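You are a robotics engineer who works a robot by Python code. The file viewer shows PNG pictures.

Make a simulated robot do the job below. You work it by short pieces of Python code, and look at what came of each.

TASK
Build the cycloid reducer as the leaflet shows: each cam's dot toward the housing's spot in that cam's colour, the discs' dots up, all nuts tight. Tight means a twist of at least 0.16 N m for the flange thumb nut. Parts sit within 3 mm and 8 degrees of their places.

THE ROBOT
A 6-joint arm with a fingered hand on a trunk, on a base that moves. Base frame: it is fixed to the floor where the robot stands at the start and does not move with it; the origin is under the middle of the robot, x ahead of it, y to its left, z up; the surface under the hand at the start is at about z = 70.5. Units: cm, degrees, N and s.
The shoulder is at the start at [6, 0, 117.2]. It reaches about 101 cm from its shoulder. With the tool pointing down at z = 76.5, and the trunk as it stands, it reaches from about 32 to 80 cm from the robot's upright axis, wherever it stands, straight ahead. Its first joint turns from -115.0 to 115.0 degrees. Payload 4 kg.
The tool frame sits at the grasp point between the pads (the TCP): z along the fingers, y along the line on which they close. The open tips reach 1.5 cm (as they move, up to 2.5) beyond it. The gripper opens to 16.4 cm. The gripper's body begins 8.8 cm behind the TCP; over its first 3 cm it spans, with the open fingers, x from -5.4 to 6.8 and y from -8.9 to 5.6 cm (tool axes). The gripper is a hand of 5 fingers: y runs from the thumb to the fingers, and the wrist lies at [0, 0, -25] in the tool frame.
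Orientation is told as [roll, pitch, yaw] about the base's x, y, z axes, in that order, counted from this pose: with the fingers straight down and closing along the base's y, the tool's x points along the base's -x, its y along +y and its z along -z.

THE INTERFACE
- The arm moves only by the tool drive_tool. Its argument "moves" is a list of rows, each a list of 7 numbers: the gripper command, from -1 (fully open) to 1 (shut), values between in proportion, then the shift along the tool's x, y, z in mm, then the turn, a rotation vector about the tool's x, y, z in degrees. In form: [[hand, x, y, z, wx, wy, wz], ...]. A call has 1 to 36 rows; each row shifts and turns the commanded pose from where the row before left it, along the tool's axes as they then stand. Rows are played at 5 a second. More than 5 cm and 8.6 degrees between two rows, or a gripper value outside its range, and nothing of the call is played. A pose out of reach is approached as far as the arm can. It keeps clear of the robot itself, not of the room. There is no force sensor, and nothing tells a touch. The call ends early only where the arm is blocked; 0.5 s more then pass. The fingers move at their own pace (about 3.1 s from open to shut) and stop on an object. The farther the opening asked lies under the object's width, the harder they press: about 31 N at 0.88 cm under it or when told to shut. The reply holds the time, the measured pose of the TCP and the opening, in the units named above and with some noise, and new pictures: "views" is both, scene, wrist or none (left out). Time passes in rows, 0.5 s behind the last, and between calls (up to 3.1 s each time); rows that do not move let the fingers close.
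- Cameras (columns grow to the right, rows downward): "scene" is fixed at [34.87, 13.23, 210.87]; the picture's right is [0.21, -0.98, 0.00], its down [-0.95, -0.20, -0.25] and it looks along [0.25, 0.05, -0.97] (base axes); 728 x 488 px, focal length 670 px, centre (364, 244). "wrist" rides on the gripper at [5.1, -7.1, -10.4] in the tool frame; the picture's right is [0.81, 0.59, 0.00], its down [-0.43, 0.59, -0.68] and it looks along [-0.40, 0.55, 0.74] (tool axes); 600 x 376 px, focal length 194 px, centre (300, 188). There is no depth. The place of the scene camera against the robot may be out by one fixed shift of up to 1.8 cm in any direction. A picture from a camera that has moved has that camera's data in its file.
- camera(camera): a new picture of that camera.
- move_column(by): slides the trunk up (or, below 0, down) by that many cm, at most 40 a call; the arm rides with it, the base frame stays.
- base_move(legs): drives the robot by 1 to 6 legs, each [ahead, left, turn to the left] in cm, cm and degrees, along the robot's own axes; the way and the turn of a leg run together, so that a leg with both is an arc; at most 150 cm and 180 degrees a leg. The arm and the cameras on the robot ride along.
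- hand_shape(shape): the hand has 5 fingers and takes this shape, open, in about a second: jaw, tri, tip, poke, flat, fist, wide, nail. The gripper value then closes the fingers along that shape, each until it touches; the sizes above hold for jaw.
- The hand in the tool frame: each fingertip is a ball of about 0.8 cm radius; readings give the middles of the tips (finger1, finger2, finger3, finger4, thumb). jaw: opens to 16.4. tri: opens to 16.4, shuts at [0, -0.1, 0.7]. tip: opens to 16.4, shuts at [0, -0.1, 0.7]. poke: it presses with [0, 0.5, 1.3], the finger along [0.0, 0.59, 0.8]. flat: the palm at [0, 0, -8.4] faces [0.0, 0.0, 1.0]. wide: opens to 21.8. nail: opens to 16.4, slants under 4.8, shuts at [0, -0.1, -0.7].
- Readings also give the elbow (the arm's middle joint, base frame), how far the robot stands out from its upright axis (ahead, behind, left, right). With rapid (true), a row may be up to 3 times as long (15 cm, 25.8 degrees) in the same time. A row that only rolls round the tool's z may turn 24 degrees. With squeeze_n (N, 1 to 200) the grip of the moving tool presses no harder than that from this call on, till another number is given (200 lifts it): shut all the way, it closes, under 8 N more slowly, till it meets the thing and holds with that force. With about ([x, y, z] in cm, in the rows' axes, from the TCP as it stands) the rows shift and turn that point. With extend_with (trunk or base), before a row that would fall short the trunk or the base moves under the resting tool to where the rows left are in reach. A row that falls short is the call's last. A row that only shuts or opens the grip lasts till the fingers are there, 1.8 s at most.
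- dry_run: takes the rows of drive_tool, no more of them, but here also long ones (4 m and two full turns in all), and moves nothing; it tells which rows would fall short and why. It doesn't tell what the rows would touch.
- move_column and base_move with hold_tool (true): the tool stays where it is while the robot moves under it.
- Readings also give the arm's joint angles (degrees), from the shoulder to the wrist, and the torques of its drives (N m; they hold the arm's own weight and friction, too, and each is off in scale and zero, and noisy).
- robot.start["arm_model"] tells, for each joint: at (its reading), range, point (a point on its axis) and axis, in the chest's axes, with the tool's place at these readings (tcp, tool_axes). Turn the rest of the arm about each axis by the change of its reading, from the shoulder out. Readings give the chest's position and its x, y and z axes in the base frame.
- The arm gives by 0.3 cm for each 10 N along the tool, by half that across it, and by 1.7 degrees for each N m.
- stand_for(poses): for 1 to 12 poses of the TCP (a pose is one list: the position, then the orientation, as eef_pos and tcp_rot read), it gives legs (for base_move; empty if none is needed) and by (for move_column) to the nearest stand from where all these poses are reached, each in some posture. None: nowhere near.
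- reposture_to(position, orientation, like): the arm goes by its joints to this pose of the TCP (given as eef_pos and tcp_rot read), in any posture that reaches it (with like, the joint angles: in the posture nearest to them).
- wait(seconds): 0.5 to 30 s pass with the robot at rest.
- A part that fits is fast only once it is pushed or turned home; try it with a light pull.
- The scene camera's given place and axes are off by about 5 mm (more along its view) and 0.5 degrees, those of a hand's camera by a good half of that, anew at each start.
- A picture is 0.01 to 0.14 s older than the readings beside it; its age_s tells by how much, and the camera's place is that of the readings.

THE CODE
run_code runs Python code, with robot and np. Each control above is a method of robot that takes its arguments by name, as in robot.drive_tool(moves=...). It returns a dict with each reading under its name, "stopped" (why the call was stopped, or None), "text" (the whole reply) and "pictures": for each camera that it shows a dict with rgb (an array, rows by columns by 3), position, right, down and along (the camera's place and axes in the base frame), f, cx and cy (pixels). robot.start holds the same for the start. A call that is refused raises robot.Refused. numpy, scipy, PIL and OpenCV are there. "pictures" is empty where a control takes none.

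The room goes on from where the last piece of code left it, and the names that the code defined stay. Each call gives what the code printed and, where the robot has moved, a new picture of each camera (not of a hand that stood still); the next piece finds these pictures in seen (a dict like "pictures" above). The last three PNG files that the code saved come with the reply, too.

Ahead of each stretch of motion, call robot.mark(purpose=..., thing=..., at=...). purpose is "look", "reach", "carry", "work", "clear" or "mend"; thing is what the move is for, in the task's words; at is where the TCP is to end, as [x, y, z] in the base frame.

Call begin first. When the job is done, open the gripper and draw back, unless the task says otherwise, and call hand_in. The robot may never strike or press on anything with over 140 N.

Request:
begin()

```text
The code runs in /workdir/runs/start0.
time: 0.0
eef_pos: [51.27, 8.54, 102.05]
tcp_rot: [-0.1, 0.1, 0.1]
opening: 16.4
shape: jaw
fingertips: [[8.48, -2.79, 0.71], [5.34, 7.36, 0.72], [-5.24, 7.28, 0.67], [-8.56, -2.76, 0.73], [0.03, -9.04, 0.76]]
joint angles: [-10.6, 14.5, 0.0, 115.9, 0.0, 49.6, -79.4]
joint torques: [1.17, -16.24, 0.13, -7.77, 0.04, -0.04, 0.05]
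elbow: [18.62, 2.37, 150.36]
trunk travel left (down, up): [-70.0, 29.0]
robot x, y, heading: [-0.16, 0.11, -0.2]
stands out: [60.9, 30.8, 30.8, 30.8]
chest position: [0.09, 0.2, 117.19]
chest axes: [[1.0, 0.0, -0.0012], [0.0, 1.0, -0.0011], [0.0012, 0.0011, 1.0]]
at 0 s; pictures: scene, wrist
```

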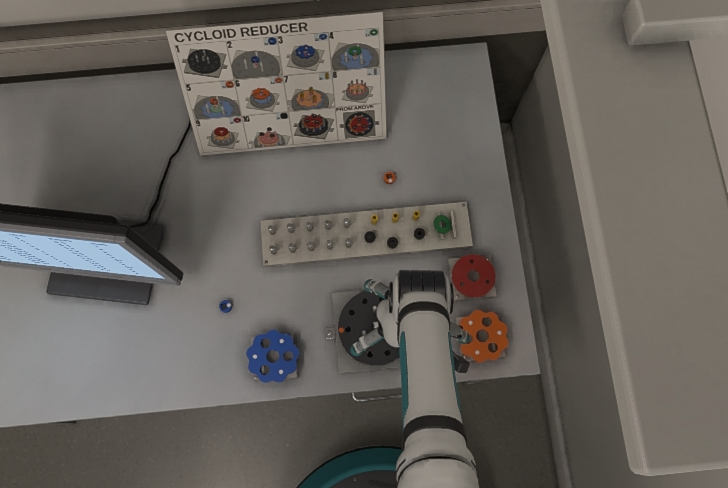

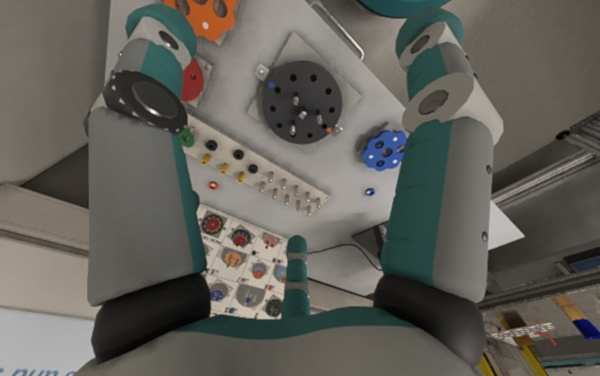

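```python
from PIL import Image
import cv2, json
print(robot.start.keys())
print(robot.start['arm_model'])
S=robot.start['pictures']['scene']; W=robot.start['pictures']['wrist']
for P in (S,W):
    print({k:v for k,v in P.items() if k!='rgb'})
def crop(P,x0,y0,x1,y1,s,name):
    im=P['rgb'] if isinstance(P,dict) else P
    c=im[y0:y1,x0:x1]
    c=cv2.resize(c,None,fx=s,fy=s,interpolation=cv2.INTER_CUBIC)
    Image.fromarray(c).save(name)
    return c
crop(S,160,5,400,165,6,'leaf.png')
crop(S,200,160,530,400,4,'parts.png')
crop(W,160,0,420,330,4,'w.png');
```

```text
dict_keys(['stopped', 'text', 'time', 'eef_pos', 'tcp_rot', 'opening', 'shape', 'fingertips', 'joint angles', 'joint torques', 'elbow', 'trunk travel left (down, up)', 'robot x, y, heading', 'stands out', 'chest position', 'chest axes', 'pictures', 'arm_model'])
{'at': [-10.62, 14.5, 0.0, 115.92, 0.0, 49.58, -79.37], 'range': [[-112.0, 112.0], [-18.0, 155.0], [0.0, 0.0], [2.0, 147.0], [-164.0, 164.0], [-81.0, 81.0], [-172.0, 172.0]], 'point': [[5.88, -0.12, -9.96], [5.86, -0.13, 0.04], [8.46, 0.34, 10.29], [18.21, 2.15, 33.23], [30.38, 4.44, 27.83], [50.97, 8.32, 10.03], [50.98, 8.32, 3.03]], 'axis': [[0.0012, 0.0011, -1.0], [-0.1843, 0.9829, 0.0009], [0.0, 0.0, 0.0], [-0.1843, 0.9829, 0.0009], [0.749, 0.1411, -0.6474], [-0.1844, 0.9829, 0.0008], [0.0011, 0.0011, -1.0]], 'slides': [False, False, False, False, False, False, False], 'tcp': [51.0, 8.34, -14.97], 'tool_axes': [[-1.0, 0.0, -0.0011], [0.0, 1.0, 0.0011], [0.0011, 0.0011, -1.0]]}
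{'position': array([ 34.87,  13.23, 210.87]), 'right': array([ 0.2086, -0.978 ,  0.    ]), 'down': array([-0.9457, -0.2017, -0.2548]), 'along': array([ 0.2492,  0.0531, -0.967 ]), 'f': 670.4, 'cx': 364.0, 'cy': 244.0, 'age_s': 0.015}
{'position': array([ 46.28,   1.45, 112.21]), 'right': array([-8.087e-01,  5.882e-01, -6.000e-04]), 'down': array([0.4327, 0.5956, 0.6769]), 'along': array([ 0.3985,  0.5471, -0.7361]), 'f': 193.9, 'cx': 300.0, 'cy': 188.0, 'age_s': 0.017}
at 0 s; pictures: leaf.png, parts.png, w.png
```

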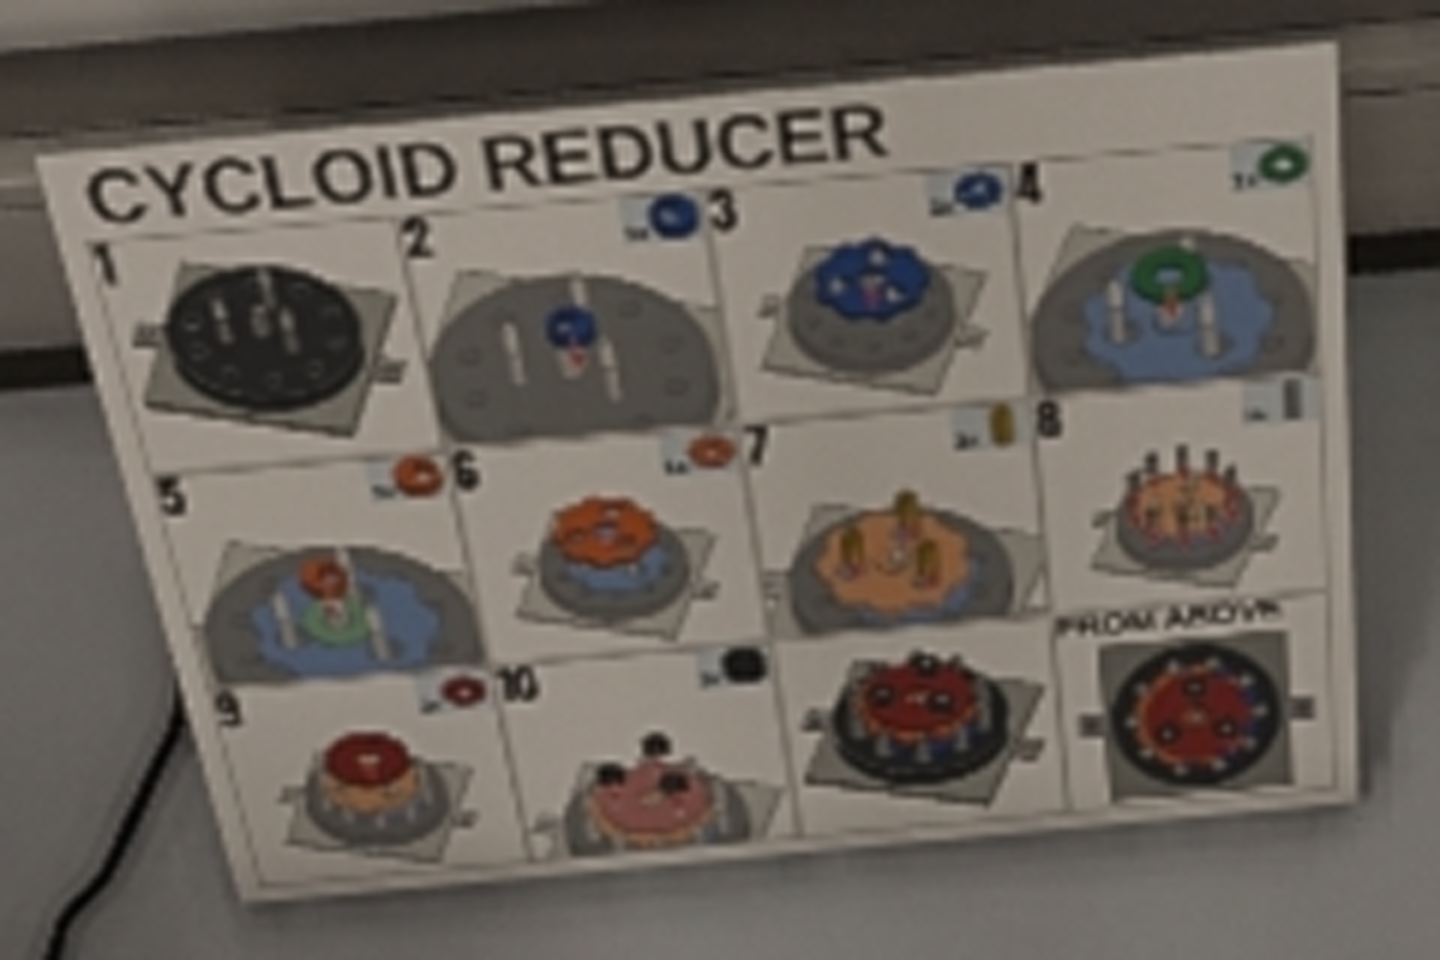

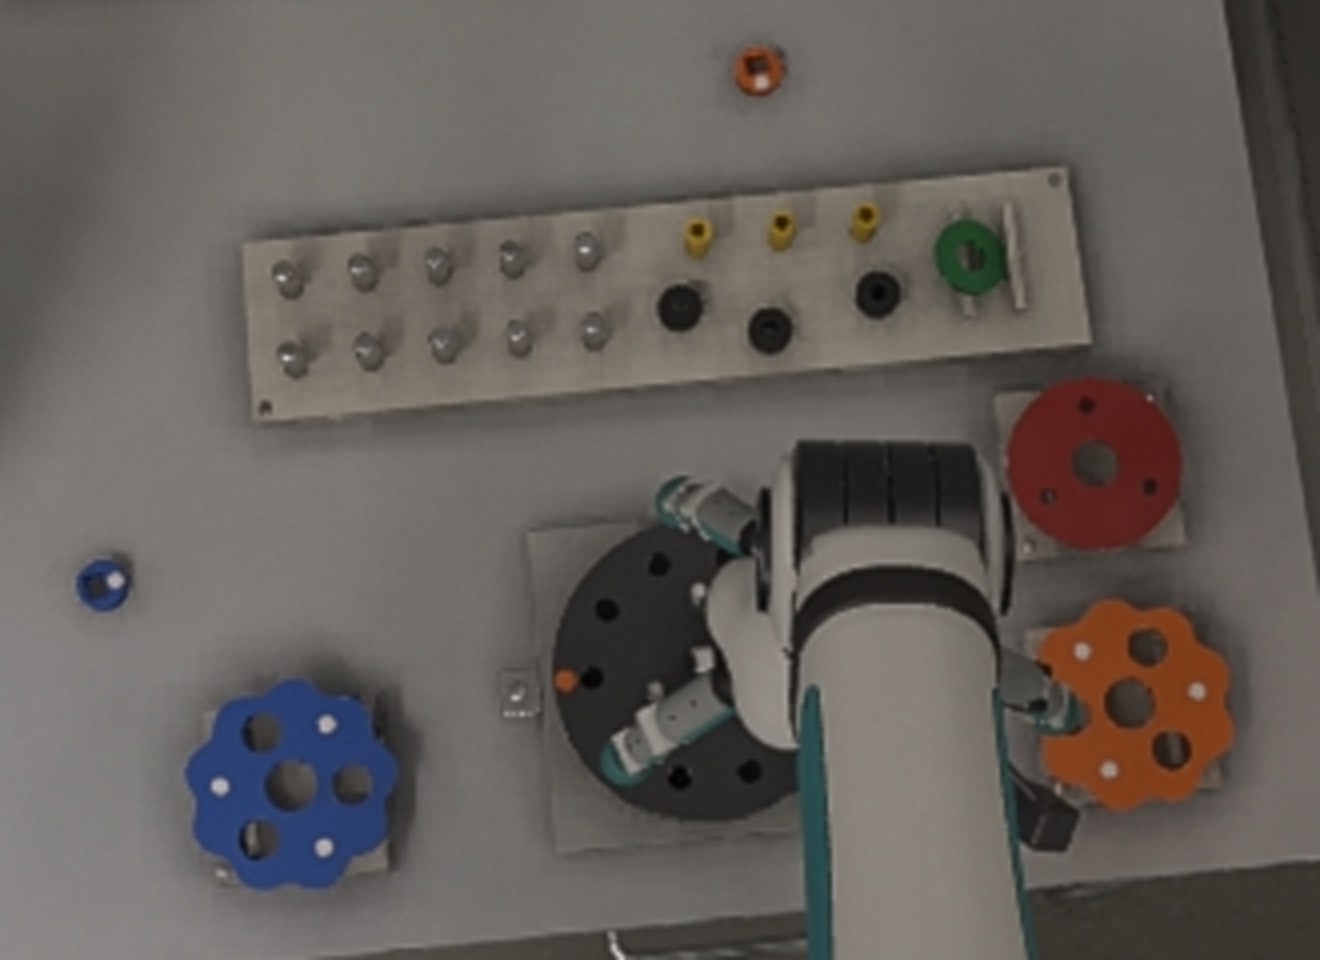

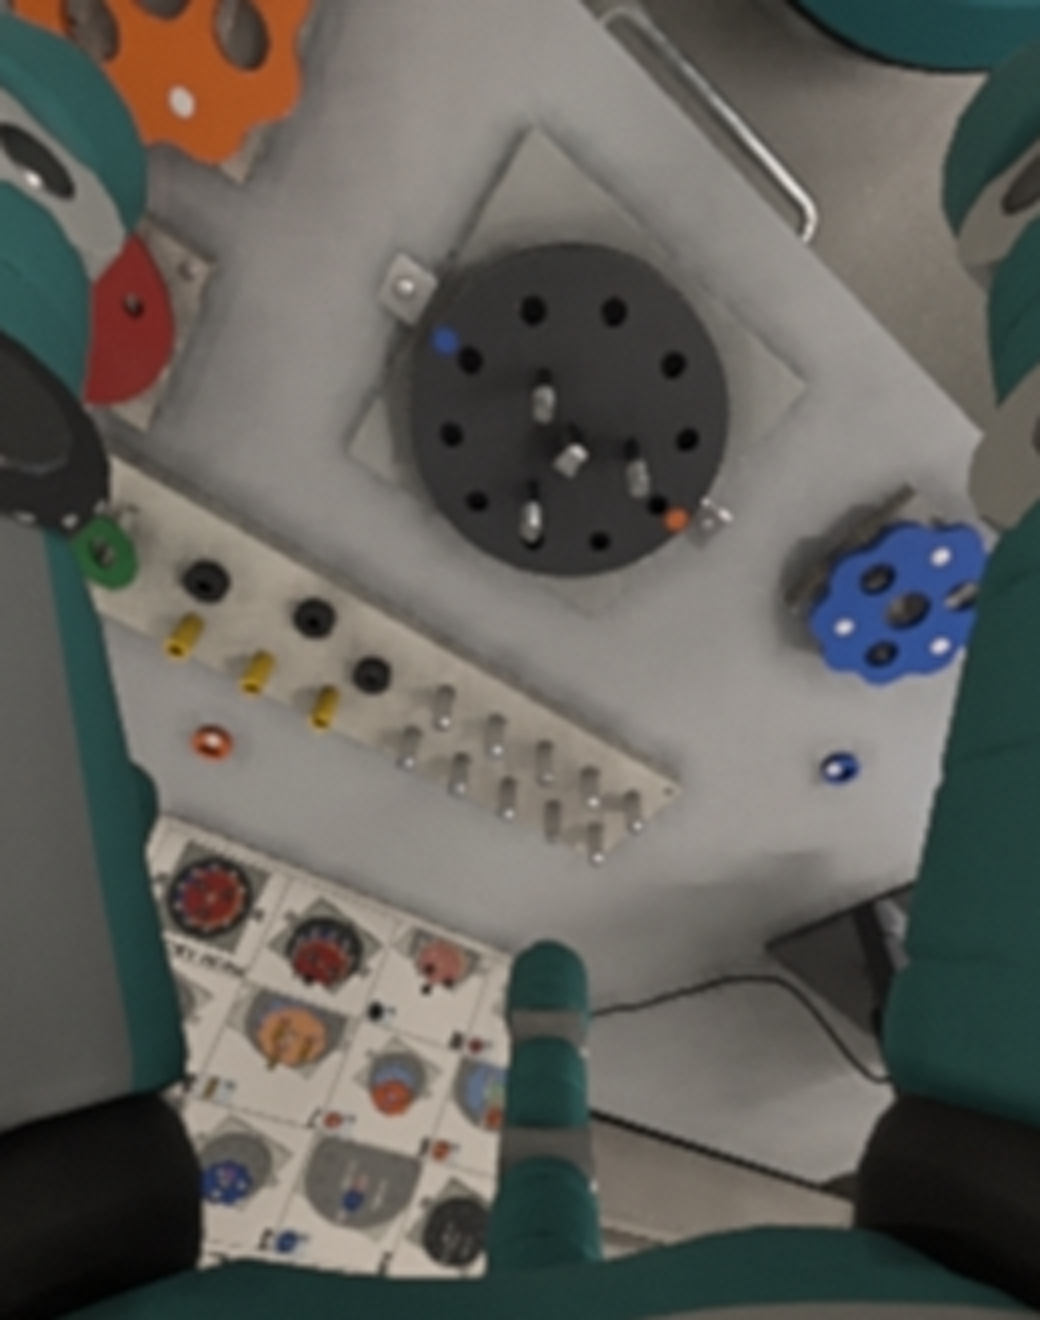

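```python
import time
def avgpic(cam,n=12):
    ims=[];ps=[]
    for i in range(n):
        r=robot.camera(camera=cam)
        p=r['pictures'][cam]; ims.append(p['rgb'].astype(np.float32)); ps.append(p)
    P=dict(ps[-1]); P['rgbf']=np.mean(ims,0); P['rgb']=np.clip(P['rgbf']+.5,0,255).astype(np.uint8)
    for k in ('position','right','down','along'):
        P[k]=np.mean([p[k] for p in ps],0)
    P['sd']=np.std(ims,0).mean()
    return P,r
t=time.time()
S0,r=avgpic('scene',16); print(time.time()-t, S0['sd']); print(r['text'])
W0,r=avgpic('wrist',16); print(W0['sd']); print(r['text'])
def crop(P,x0,y0,x1,y1,s,name=None,gain=1.0,interp=cv2.INTER_LANCZOS4):
    im=(P['rgbf'] if 'rgbf' in P else P['rgb']) if isinstance(P,dict) else P
    c=im[y0:y1,x0:x1].astype(np.float32)*gain
    c=np.clip(cv2.resize(c,None,fx=s,fy=s,interpolation=interp),0,255).astype(np.uint8)
    if name: Image.fromarray(c).save(name)
    return c
crop(S0,165,30,285,160,9,'a.png',1.4)
crop(S0,270,20,390,150,9,'b.png',1.4)
crop(S0,250,190,510,300,5,'c.png',1.4);
```

```text
7.649311542510986 0.7293594
taken
3.6918705
taken
at 0 s; pictures: a.png, b.png, c.png
```

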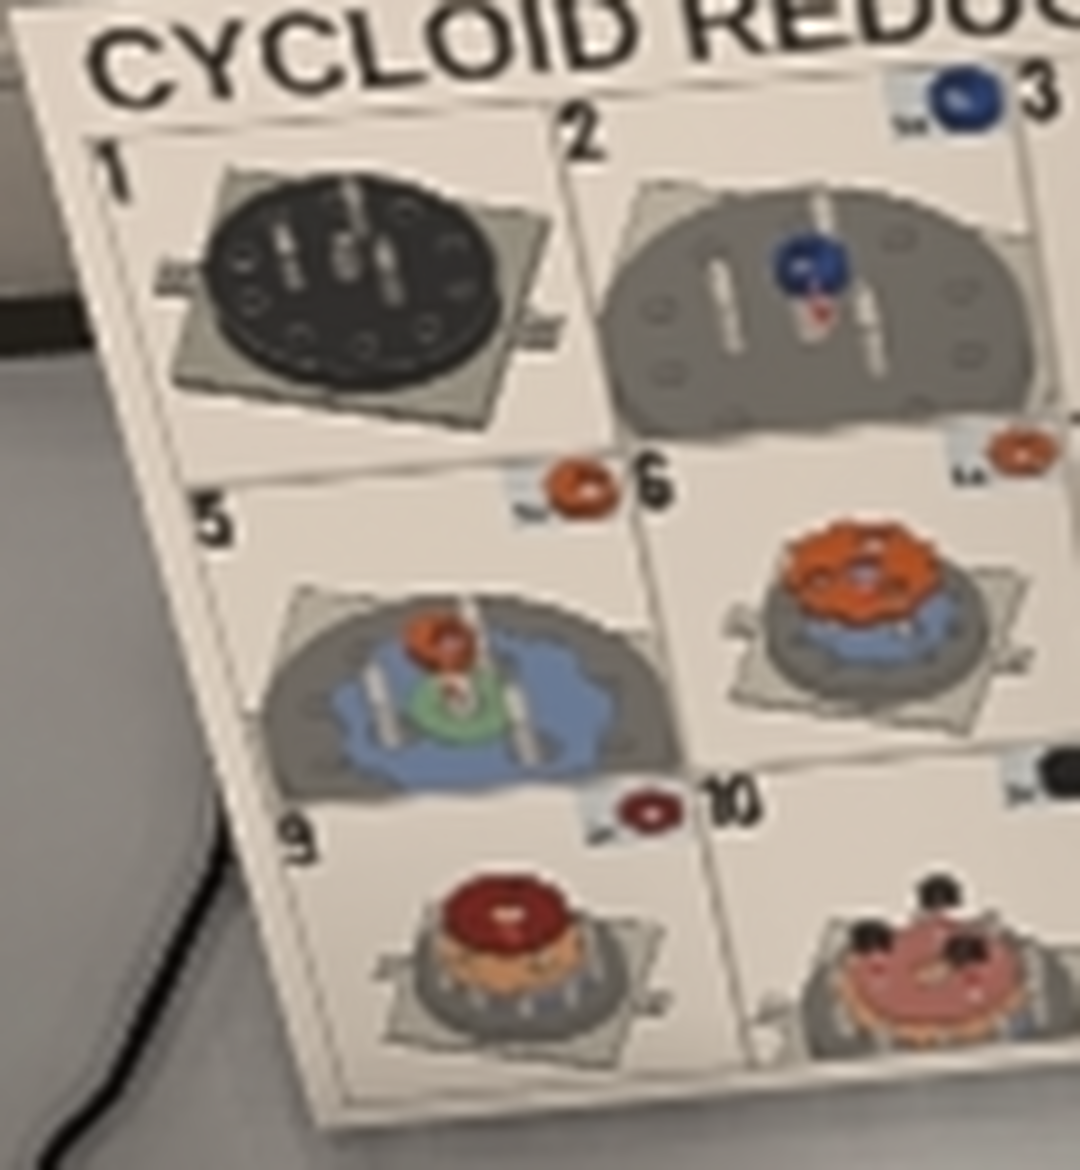

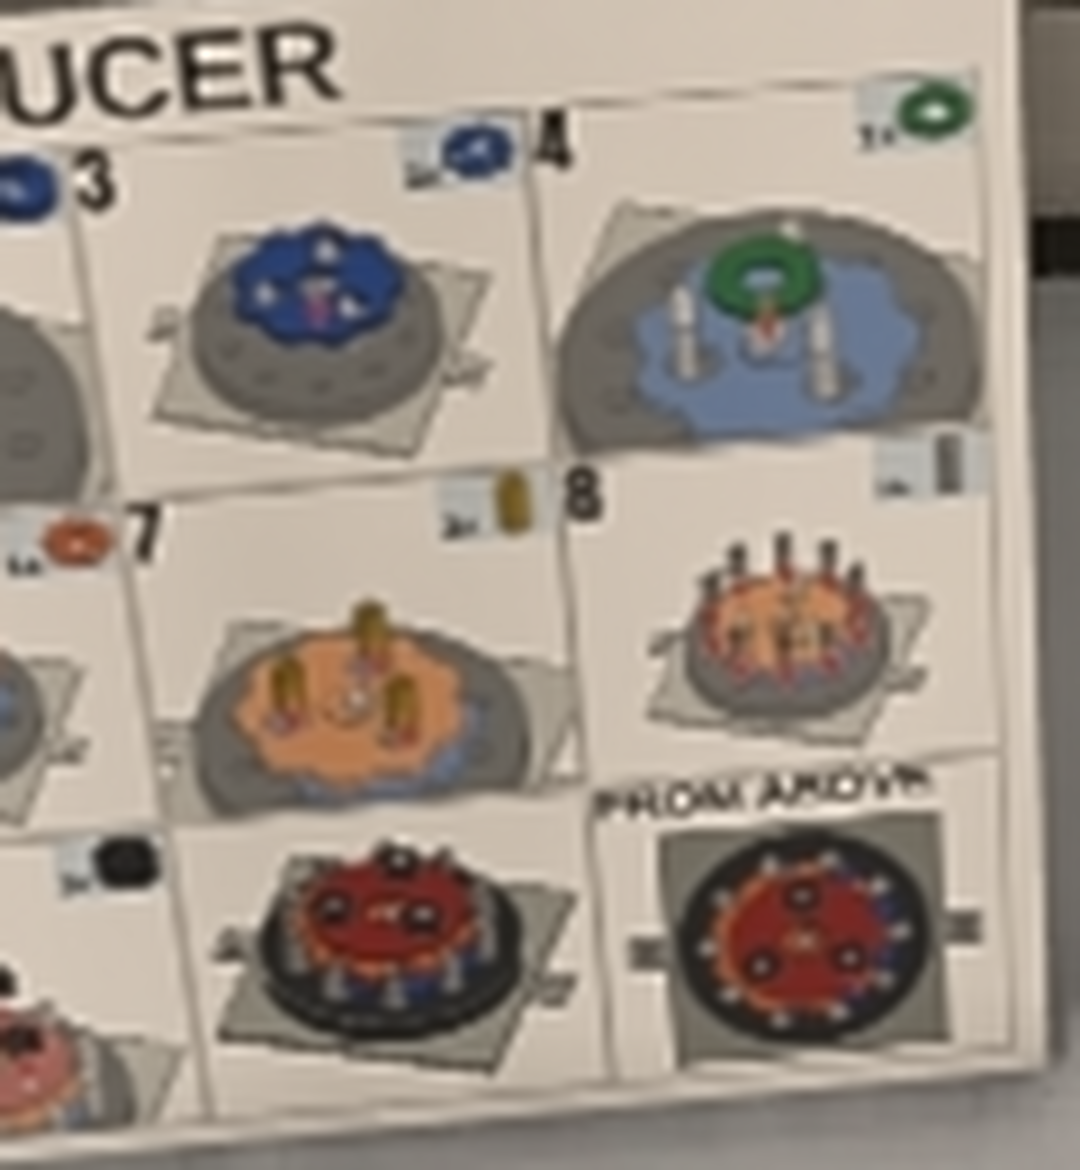

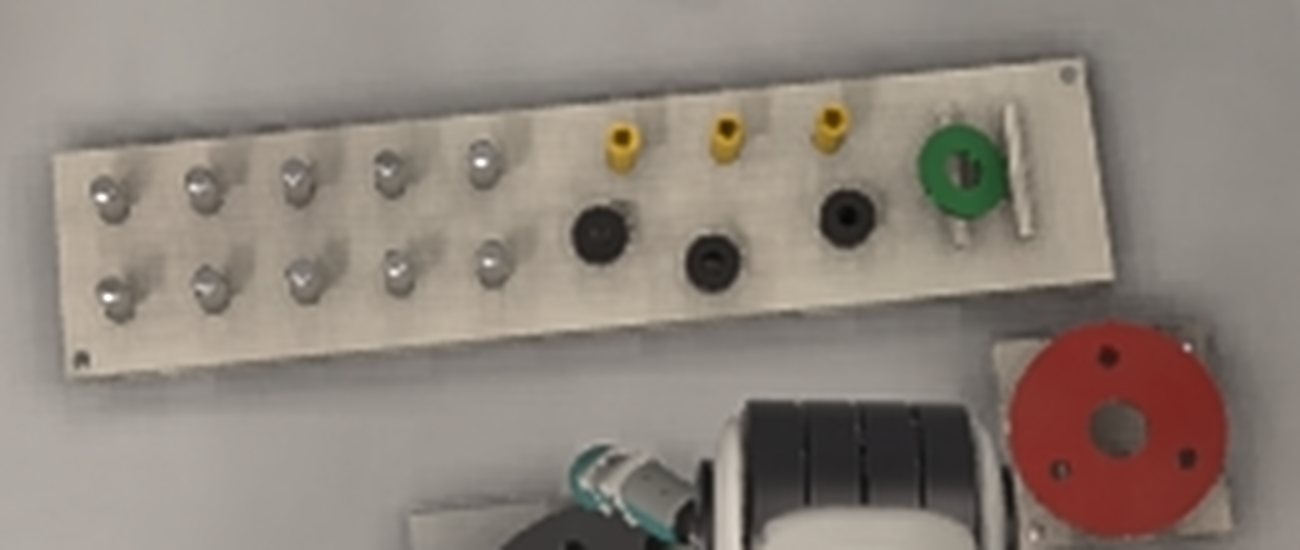

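```python
def proj(P,X):
    X=np.asarray(X,float); d=X-P['position']
    z=d@P['along']
    return np.stack([P['cx']+P['f']*(d@P['right'])/z, P['cy']+P['f']*(d@P['down'])/z],-1)
def ray(P,uv):
    uv=np.asarray(uv,float)
    d=P['along']+((uv[...,0:1]-P['cx'])/P['f'])*P['right']+((uv[...,1:2]-P['cy'])/P['f'])*P['down']
    return d/np.linalg.norm(d,axis=-1,keepdims=True)
def onz(P,uv,z):
    d=ray(P,uv); t=(z-P['position'][2])/d[...,2:3]
    return P['position']+t*d
def tri(obs):
    A=np.zeros((3,3));b=np.zeros(3)
    for P,uv in obs:
        d=ray(P,uv); M=np.eye(3)-np.outer(d,d); A+=M; b+=M@P['position']
    X=np.linalg.solve(A,b)
    return X,[np.round(proj(P,X)-uv,2) for P,uv in obs]
from PIL import ImageDraw
def gcrop(P,x0,y0,x1,y1,s,name=None,gain=1.3,step=10,pts=None,gamma=1.0,lines=None):
    # continuous pixel coords: pixel i covers [i,i+1)
    im=(P['rgbf'] if 'rgbf' in P else P['rgb']) if isinstance(P,dict) else P
    c=im[y0:y1,x0:x1].astype(np.float32)*gain
    c=np.clip(cv2.resize(c,None,fx=s,fy=s,interpolation=cv2.INTER_CUBIC),0,255)
    c=(255*(c/255)**gamma).astype(np.uint8)
    I=Image.fromarray(c); D=ImageDraw.Draw(I)
    for x in range((x0//step+1)*step,x1,step):
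        D.line([((x-x0)*s,0),((x-x0)*s,8)],fill=(255,255,0)); D.text(((x-x0)*s+2,8),str(x),fill=(255,255,0))
    for y in range((y0//step+1)*step,y1,step):
        D.line([(0,(y-y0)*s),(8,(y-y0)*s)],fill=(255,255,0)); D.text((10,(y-y0)*s-4),str(y),fill=(255,255,0))
    if pts is not None:
        for u,v in np.reshape(pts,(-1,2)):
            a,b=(u-x0)*s,(v-y0)*s
            D.line([(a-4,b),(a+4,b)],fill=(0,255,0));D.line([(a,b-4),(a,b+4)],fill=(0,255,0))
    if lines is not None:
        for L in lines:
            D.line([((u-x0)*s,(v-y0)*s) for u,v in L],fill=(0,255,0))
    if name: I.save(name)
    return I
gcrop(W0,240,20,370,160,8,'a.png',1.3,gamma=.75)
gcrop(W0,170,100,410,230,6,'b.png',1.3)
gcrop(S0,210,280,410,400,7,'c.png',1.3,gamma=.8);
```

```text
at 0 s; pictures: a.png, b.png, c.png
```

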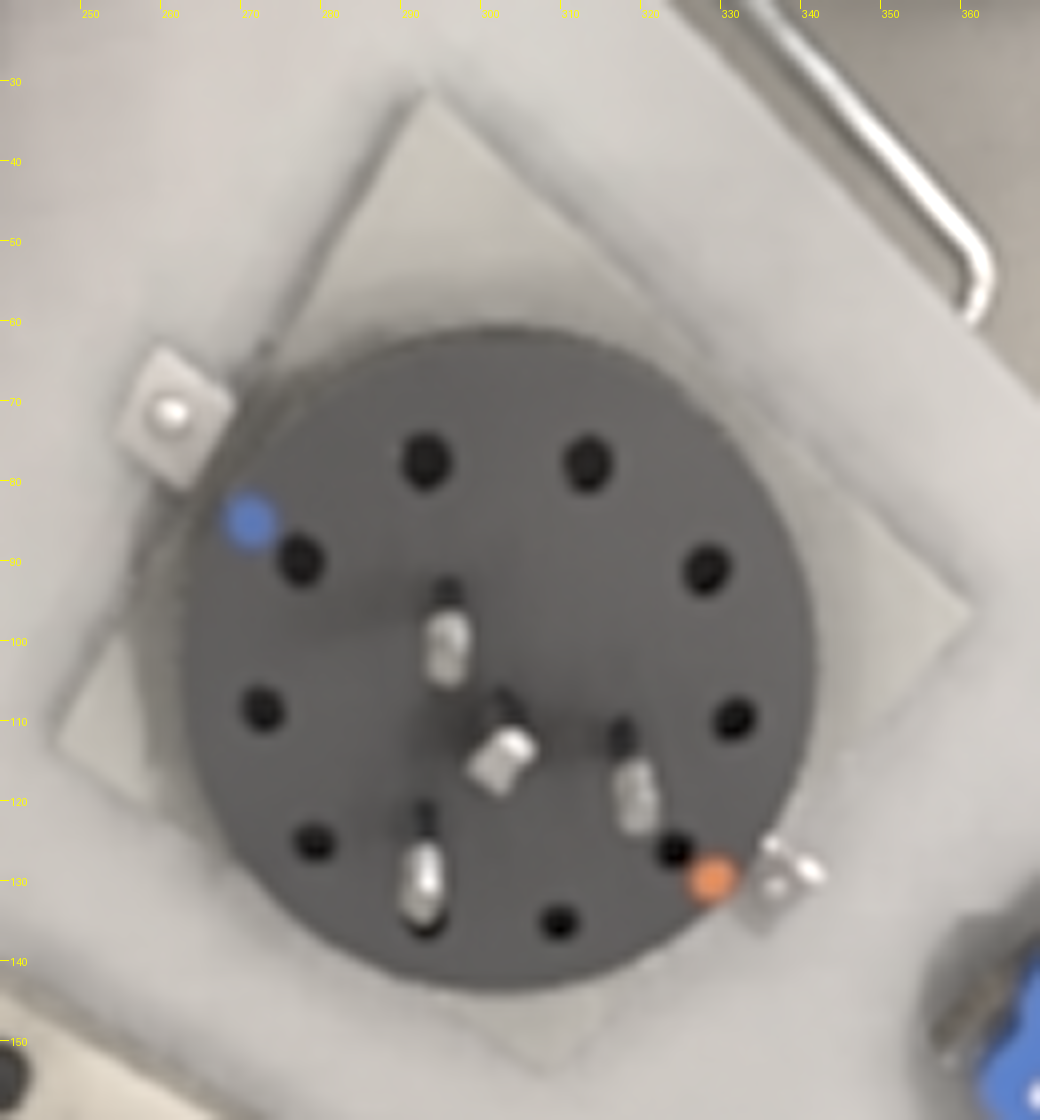

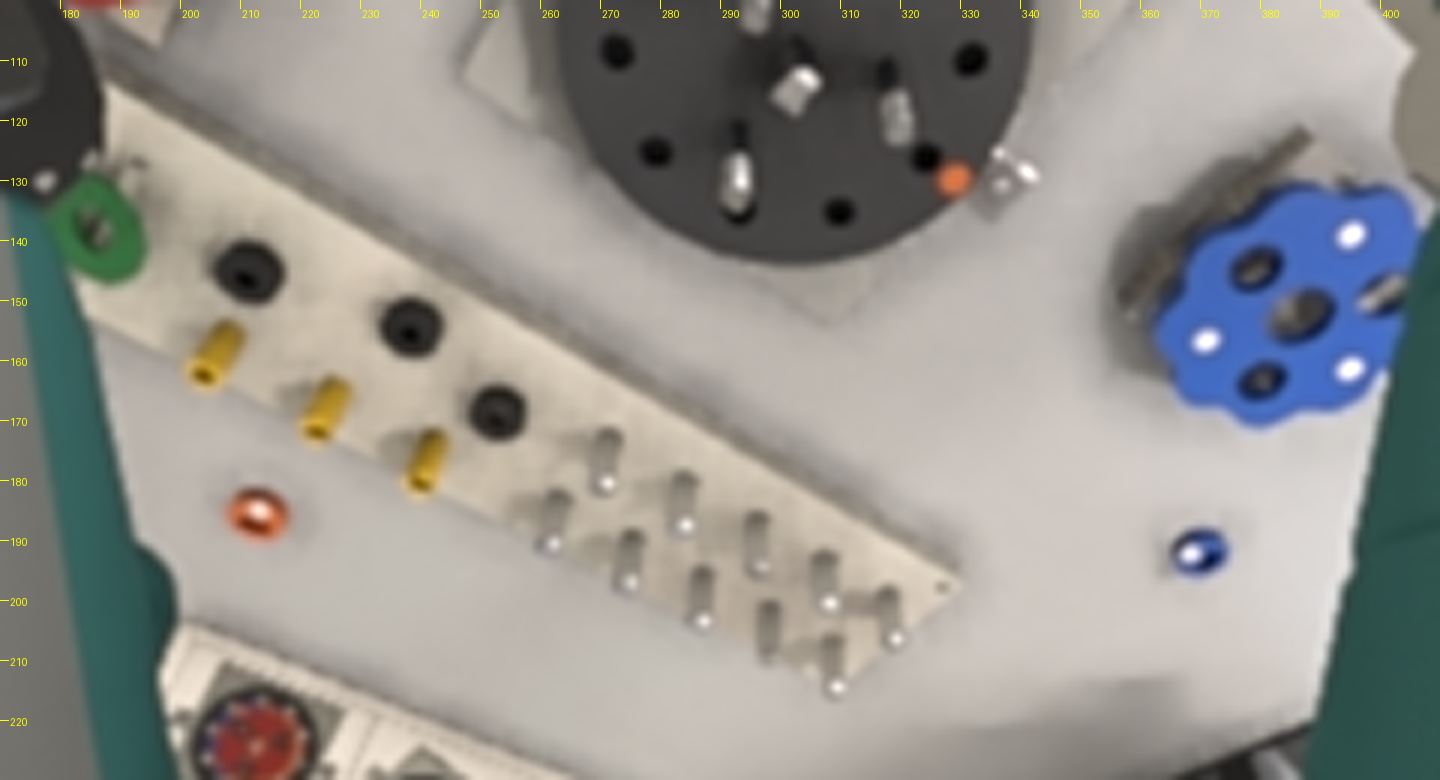

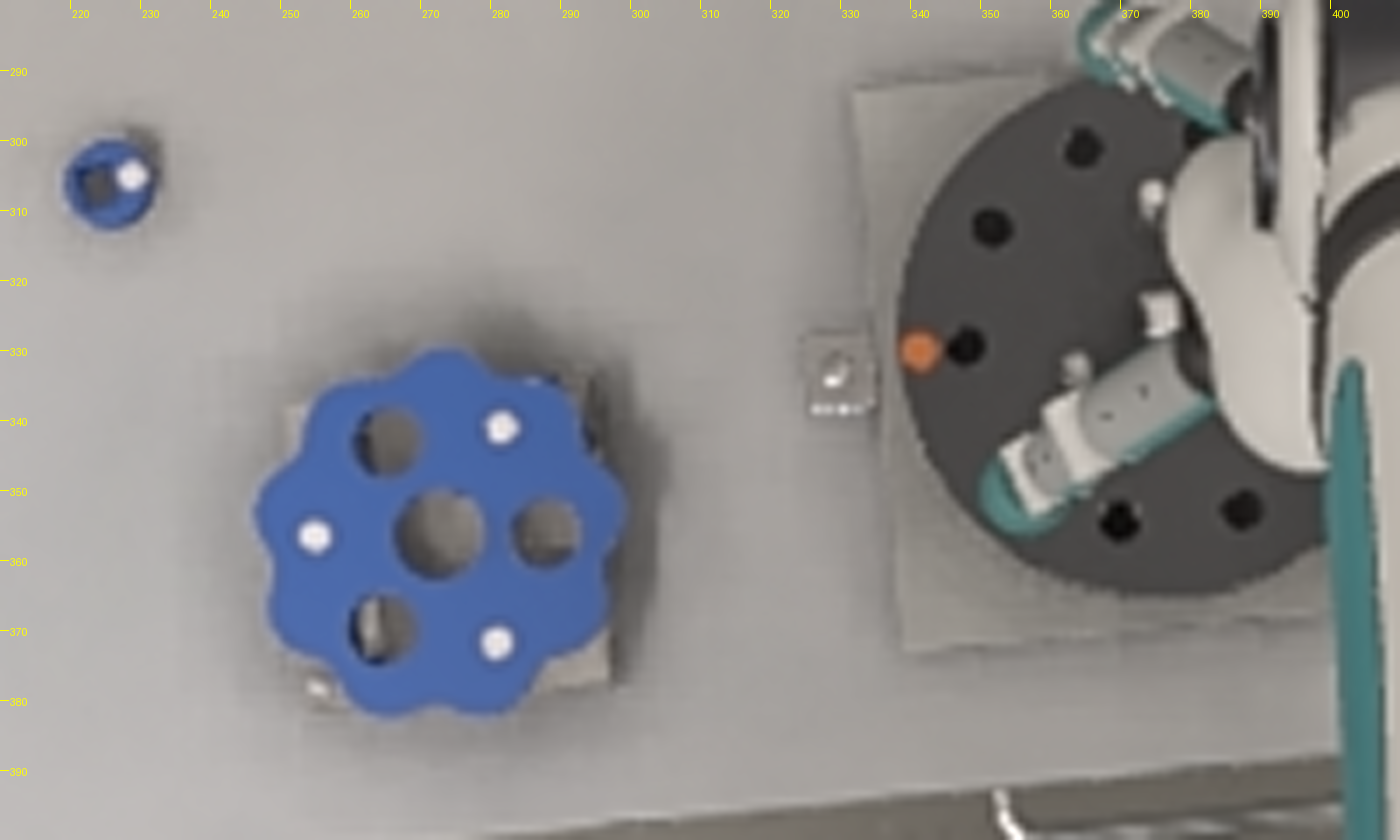

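```python
np.set_printoptions(precision=2,suppress=True,linewidth=160)
def wa(a,b): return (240+a/8,20+b/8)
def wb(a,b): return (170+a/6,100+b/6)
def sc(a,b): return (210+a/7,280+b/7)
def st(a,b): return (250+a/5,190+b/5)
pairs={'ospot':(sc(919,352),wa(713,880)),
'h0':(sc(966,347),wa(675,850)),
'h1':(sc(992,227),wa(560,922)),
'h-2':(sc(1120,522),wa(706,569)),
'h-3':(sc(1242,510),wa(588,464)),
'shaft top':(sc(1160,311),wa(497,768)),
'stud1':(sc(1153,192),wa(423,905)),
'stud2':(sc(1076,365),wa(638,815)),
'clamp screw':(sc(838,372),wa(776,886)),
'plate c1':(sc(852,91),wa(545,1075)),
'plate c2':(sc(903,653),wa(975,610)),
'bdot1':(sc(502,427),wb(1206,341)),
'bdot2':(sc(316,536),wb(1350,369)),
'bdot3':(sc(497,643),wb(1351,235)),
'bcam dot':(sc(132,176),wb(1191,552)),
'ocam dot':((200+761/4,160+82/4),wb(259,511)),
'sl1':(st(622,136),wb(420,482)),
'sl2':(st(729,127),wb(316,431)),
'sl3':(st(834,117),wb(204,375)),
'nut1':(st(600,232),wb(498,418)),
'nut2':(st(713,261),wb(410,333)),
'nut3':(st(847,216),wb(246,278)),
'spacer':(st(963,169),wb(93,232)),
'tray c':(st(66,378),wb(962,583)),
'tray screw':(st(81,359),wb(942,587)),
'pin':(st(492,260),wb(607,482)),
'pin2':(st(116,295),wb(896,637)),
'odot':((200+1082/4,160+651/4),(160+181/4,102/4)),
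'fl hole':(st(1060,470),(160+133/4,305/4)),
}
for k,(s,w) in pairs.items():
    X,e=tri([(S0,s),(W0,w)]); print(k,X,e)
```

```text
ospot [52.26 21.63 70.81] [array([ 0.77, -2.41]), array([ 2.05, -1.24])]
h0 [52.7  20.29 70.71] [array([ 0.8 , -2.33]), array([ 2.03, -1.2 ])]
h1 [56.41 20.19 70.97] [array([ 1.31, -2.49]), array([ 2.38, -0.99])]
h-2 [48.54 14.82 69.21] [array([ 0.18, -1.55]), array([ 1.23, -1.19])]
h-3 [49.77 11.29 68.02] [array([ 0.24, -1.52]), array([ 1.25, -1.19])]
shaft top [54.7  14.69 73.29] [array([ 1.42, -2.68]), array([ 2.85, -1.2 ])]
stud1 [57.56 15.49 76.27] [array([ 1.74, -2.37]), array([ 2.88, -0.76])]
stud2 [52.22 16.83 75.48] [array([ 0.78, -2.18]), array([ 2.12, -1.23])]
clamp screw [51.33 24.09 68.36] [array([ 0.49, -1.84]), array([ 1.45, -0.97])]
plate c1 [60.07 25.25 69.24] [array([ 2.01, -3.2 ]), array([ 2.97, -0.96])]
plate c2 [43.38 20.43 67.79] [array([-0.05, -0.99]), array([ 0.71, -0.84])]
bdot1 [47.37 33.21 71.87] [array([ 0.4 , -2.33]), array([ 1.76, -1.18])]
bdot2 [43.09 37.77 72.15] [array([ 0.19, -2.25]), array([ 1.66, -1.18])]
bdot3 [41.13 31.92 71.77] [array([-0.  , -1.88]), array([ 1.43, -1.22])]
bcam dot [52.72 46.18 70.06] [array([ 0.93, -2.98]), array([ 2.05, -1.01])]
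ocam dot [86.63 17.29 71.69] [array([ 4.73, -1.43]), array([4.08, 0.93])]
sl1 [76.86 19.04 74.46] [array([ 4.04, -1.99]), array([3.87, 0.46])]
sl2 [77.96 14.6  74.89] [array([ 4.24, -1.46]), array([4.08, 0.91])]
sl3 [79.11 10.26 75.2 ] [array([ 4.44, -0.89]), array([4.33, 1.46])]
nut1 [73.05 19.29 72.56] [array([ 3.51, -2.13]), array([3.51, 0.23])]
nut2 [72.64 14.19 72.92] [array([ 3.97, -1.78]), array([3.99, 0.73])]
nut3 [75.41  8.85 73.67] [array([ 4.54, -0.93]), array([4.51, 1.67])]
spacer [78.2   4.39 74.03] [array([ 4.51, -0.13]), array([4.55, 2.35])]
tray c [62.61 40.82 70.81] [array([ 1.99, -3.49]), array([ 2.71, -0.91])]
tray screw [63.52 40.35 70.96] [array([ 2.05, -3.43]), array([ 2.7 , -0.86])]
pin [70.45 23.52 74.38] [array([ 3.05, -2.48]), array([ 3.25, -0.17])]
pin2 [65.74 38.92 74.28] [array([ 2.03, -2.97]), array([ 2.51, -0.69])]
odot [57.16 -3.9  79.9 ] [array([2.8 , 1.63]), array([2.92, 5.89])]
fl hole [65.67 -1.65 75.4 ] [array([3.99, 0.77]), array([4.41, 4.24])]
at 0 s; pictures: none, as the robot has not moved
```

```python
rs=[robot.camera(camera='wrist') for i in range(8)]
print(rs[0].keys())
np.set_printoptions(precision=4,suppress=True,linewidth=160)
for r in rs: 
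    p=r['pictures']['wrist']; print(p['position'],p['along'],p['right'],p['age_s'])
print(W['position'],W['along'])
print(robot.start['text'])
print([m for m in dir(robot) if not m.startswith('_')])
gcrop(W0,0,0,600,376,2.5,'a.png',1.3,step=50)
gcrop(S0,0,0,728,488,2,'b.png',1.5,step=50);
```

```text
dict_keys(['stopped', 'text', 'taken', 'pictures'])
[ 46.28   1.45 112.21] [ 0.3985  0.5471 -0.7361] [-0.8087  0.5882 -0.0006] 0.017
[ 46.28   1.45 112.21] [ 0.3985  0.5471 -0.7361] [-0.8087  0.5882 -0.0006] 0.017
[ 46.28   1.45 112.21] [ 0.3985  0.5471 -0.7361] [-0.8087  0.5882 -0.0006] 0.017
[ 46.28   1.45 112.21] [ 0.3985  0.5471 -0.7361] [-0.8087  0.5882 -0.0006] 0.017
[ 46.28   1.45 112.21] [ 0.3985  0.5471 -0.7361] [-0.8087  0.5882 -0.0006] 0.017
[ 46.28   1.45 112.21] [ 0.3985  0.5471 -0.7361] [-0.8087  0.5882 -0.0006] 0.017
[ 46.28   1.45 112.21] [ 0.3985  0.5471 -0.7361] [-0.8087  0.5882 -0.0006] 0.017
[ 46.28   1.45 112.21] [ 0.3985  0.5471 -0.7361] [-0.8087  0.5882 -0.0006] 0.017
[ 46.28   1.45 112.21] [ 0.3985  0.5471 -0.7361]
time: 0.0
eef_pos: [51.27, 8.54, 102.05]
tcp_rot: [-0.1, 0.1, 0.1]
opening: 16.4
shape: jaw
fingertips: [[8.48, -2.79, 0.71], [5.34, 7.36, 0.72], [-5.24, 7.28, 0.67], [-8.56, -2.76, 0.73], [0.03, -9.04, 0.76]]
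joint angles: [-10.6, 14.5, 0.0, 115.9, 0.0, 49.6, -79.4]
joint torques: [1.17, -16.24, 0.13, -7.77, 0.04, -0.04, 0.05]
elbow: [18.62, 2.37, 150.36]
trunk travel left (down, up): [-70.0, 29.0]
robot x, y, heading: [-0.16, 0.11, -0.2]
stands out: [60.9, 30.8, 30.8, 30.8]
chest position: [0.09, 0.2, 117.19]
chest axes: [[1.0, 0.0, -0.0012], [0.0, 1.0, -0.0011], [0.0012, 0.0011, 1.0]]
['Refused', 'start']
at 0 s; pictures: a.png, b.png
```

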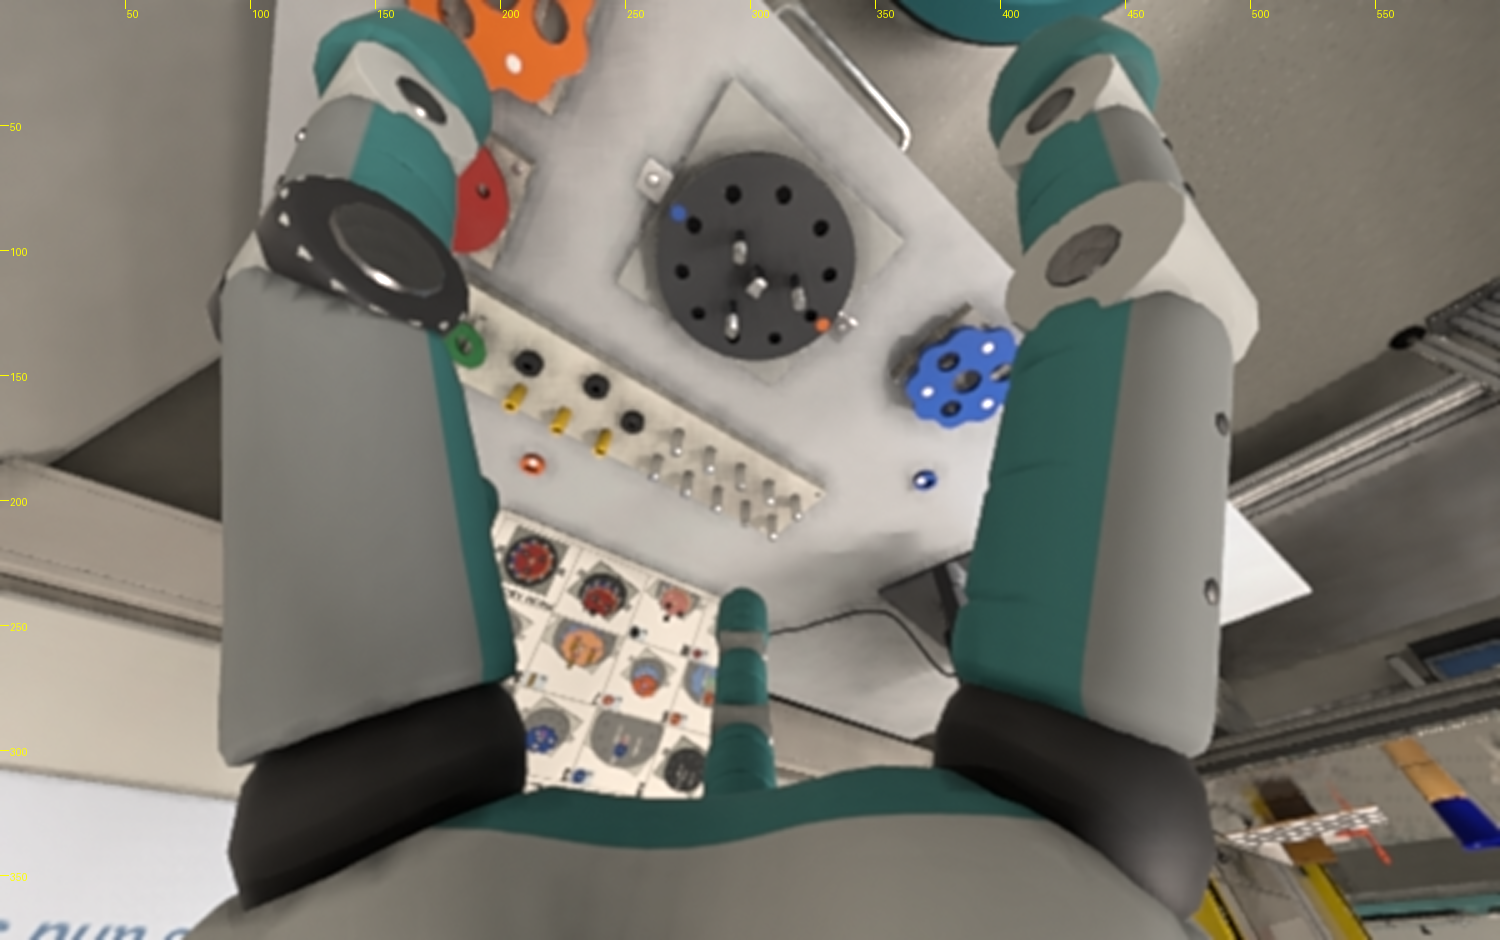

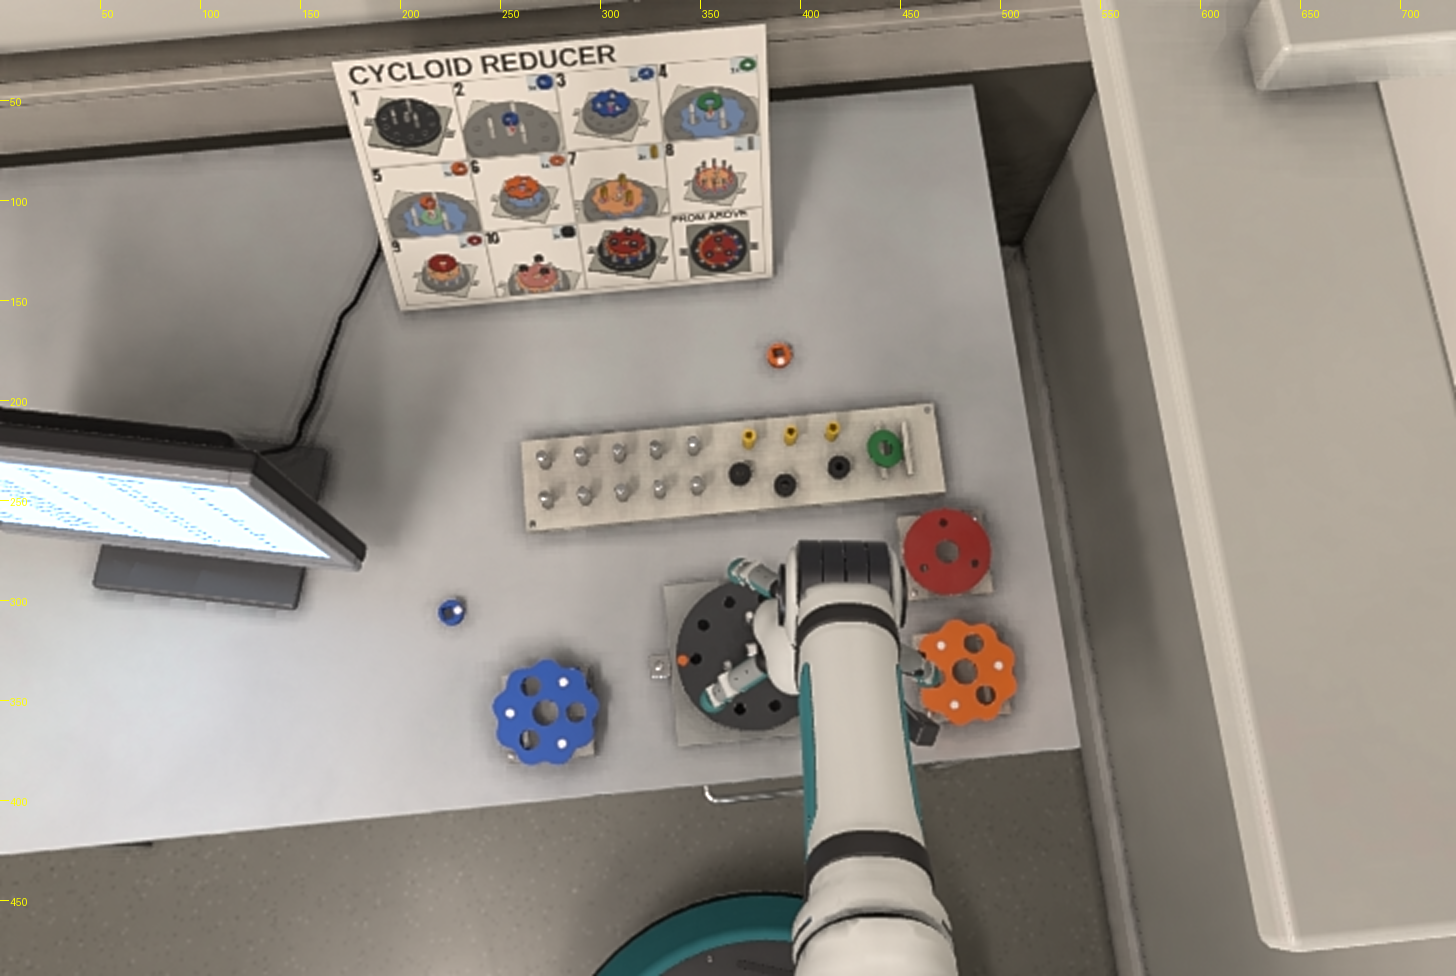

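```python
for i in range(4):
    r=robot.wait(seconds=0.5)
    p=robot.camera(camera='wrist')['pictures']['wrist']
    print(r['eef_pos'],r['tcp_rot'],r['joint angles'],r['joint torques'],r['opening'],r['robot x, y, heading'],r['chest position'],p['position'],p['along'],p['right'])
print(r.keys())
```

```text
[51.32, 8.53, 102.04] [-0.1, 0.1, 0.1] [-10.6, 14.6, 0.0, 115.8, -0.1, 49.7, -79.3] [1.19, -16.71, -0.02, -7.56, -0.02, -0.09, 0.08] 16.4 [-0.16, 0.11, -0.2] [0.09, 0.2, 117.19] [ 46.34   1.5  112.49] [ 0.3981  0.546  -0.7372] [-0.8081  0.589  -0.0001]
[51.31, 8.53, 102.04] [-0.1, 0.1, 0.1] [-10.6, 14.6, 0.0, 115.8, -0.1, 49.7, -79.3] [1.4, -16.43, 0.35, -7.6, -0.04, -0.16, 0.13] 16.4 [-0.16, 0.11, -0.2] [0.09, 0.2, 117.19] [ 46.34   1.5  112.48] [ 0.3981  0.5461 -0.7372] [-0.8081  0.589  -0.0001]
[51.31, 8.53, 102.04] [-0.1, 0.1, 0.1] [-10.6, 14.6, 0.0, 115.8, -0.1, 49.7, -79.3] [1.92, -16.57, 0.27, -7.48, -0.02, -0.08, 0.1] 16.4 [-0.16, 0.11, -0.2] [0.09, 0.2, 117.19] [ 46.34   1.5  112.49] [ 0.3981  0.5461 -0.7371] [-0.8081  0.589  -0.0001]
[51.31, 8.53, 102.04] [-0.1, 0.1, 0.1] [-10.6, 14.6, 0.0, 115.8, -0.1, 49.7, -79.3] [1.32, -16.69, 0.31, -7.63, -0.09, -0.07, 0.07] 16.4 [-0.16, 0.11, -0.2] [0.09, 0.2, 117.19] [ 46.34   1.5  112.48] [ 0.3981  0.5461 -0.7371] [-0.8081  0.589   0.    ]
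dict_keys(['stopped', 'text', 'time', 'eef_pos', 'tcp_rot', 'opening', 'shape', 'fingertips', 'joint angles', 'joint torques', 'elbow', 'trunk travel left (down, up)', 'robot x, y, heading', 'stands out', 'chest position', 'chest axes', 'pictures'])
at 2 s; pictures: scene, wrist
```

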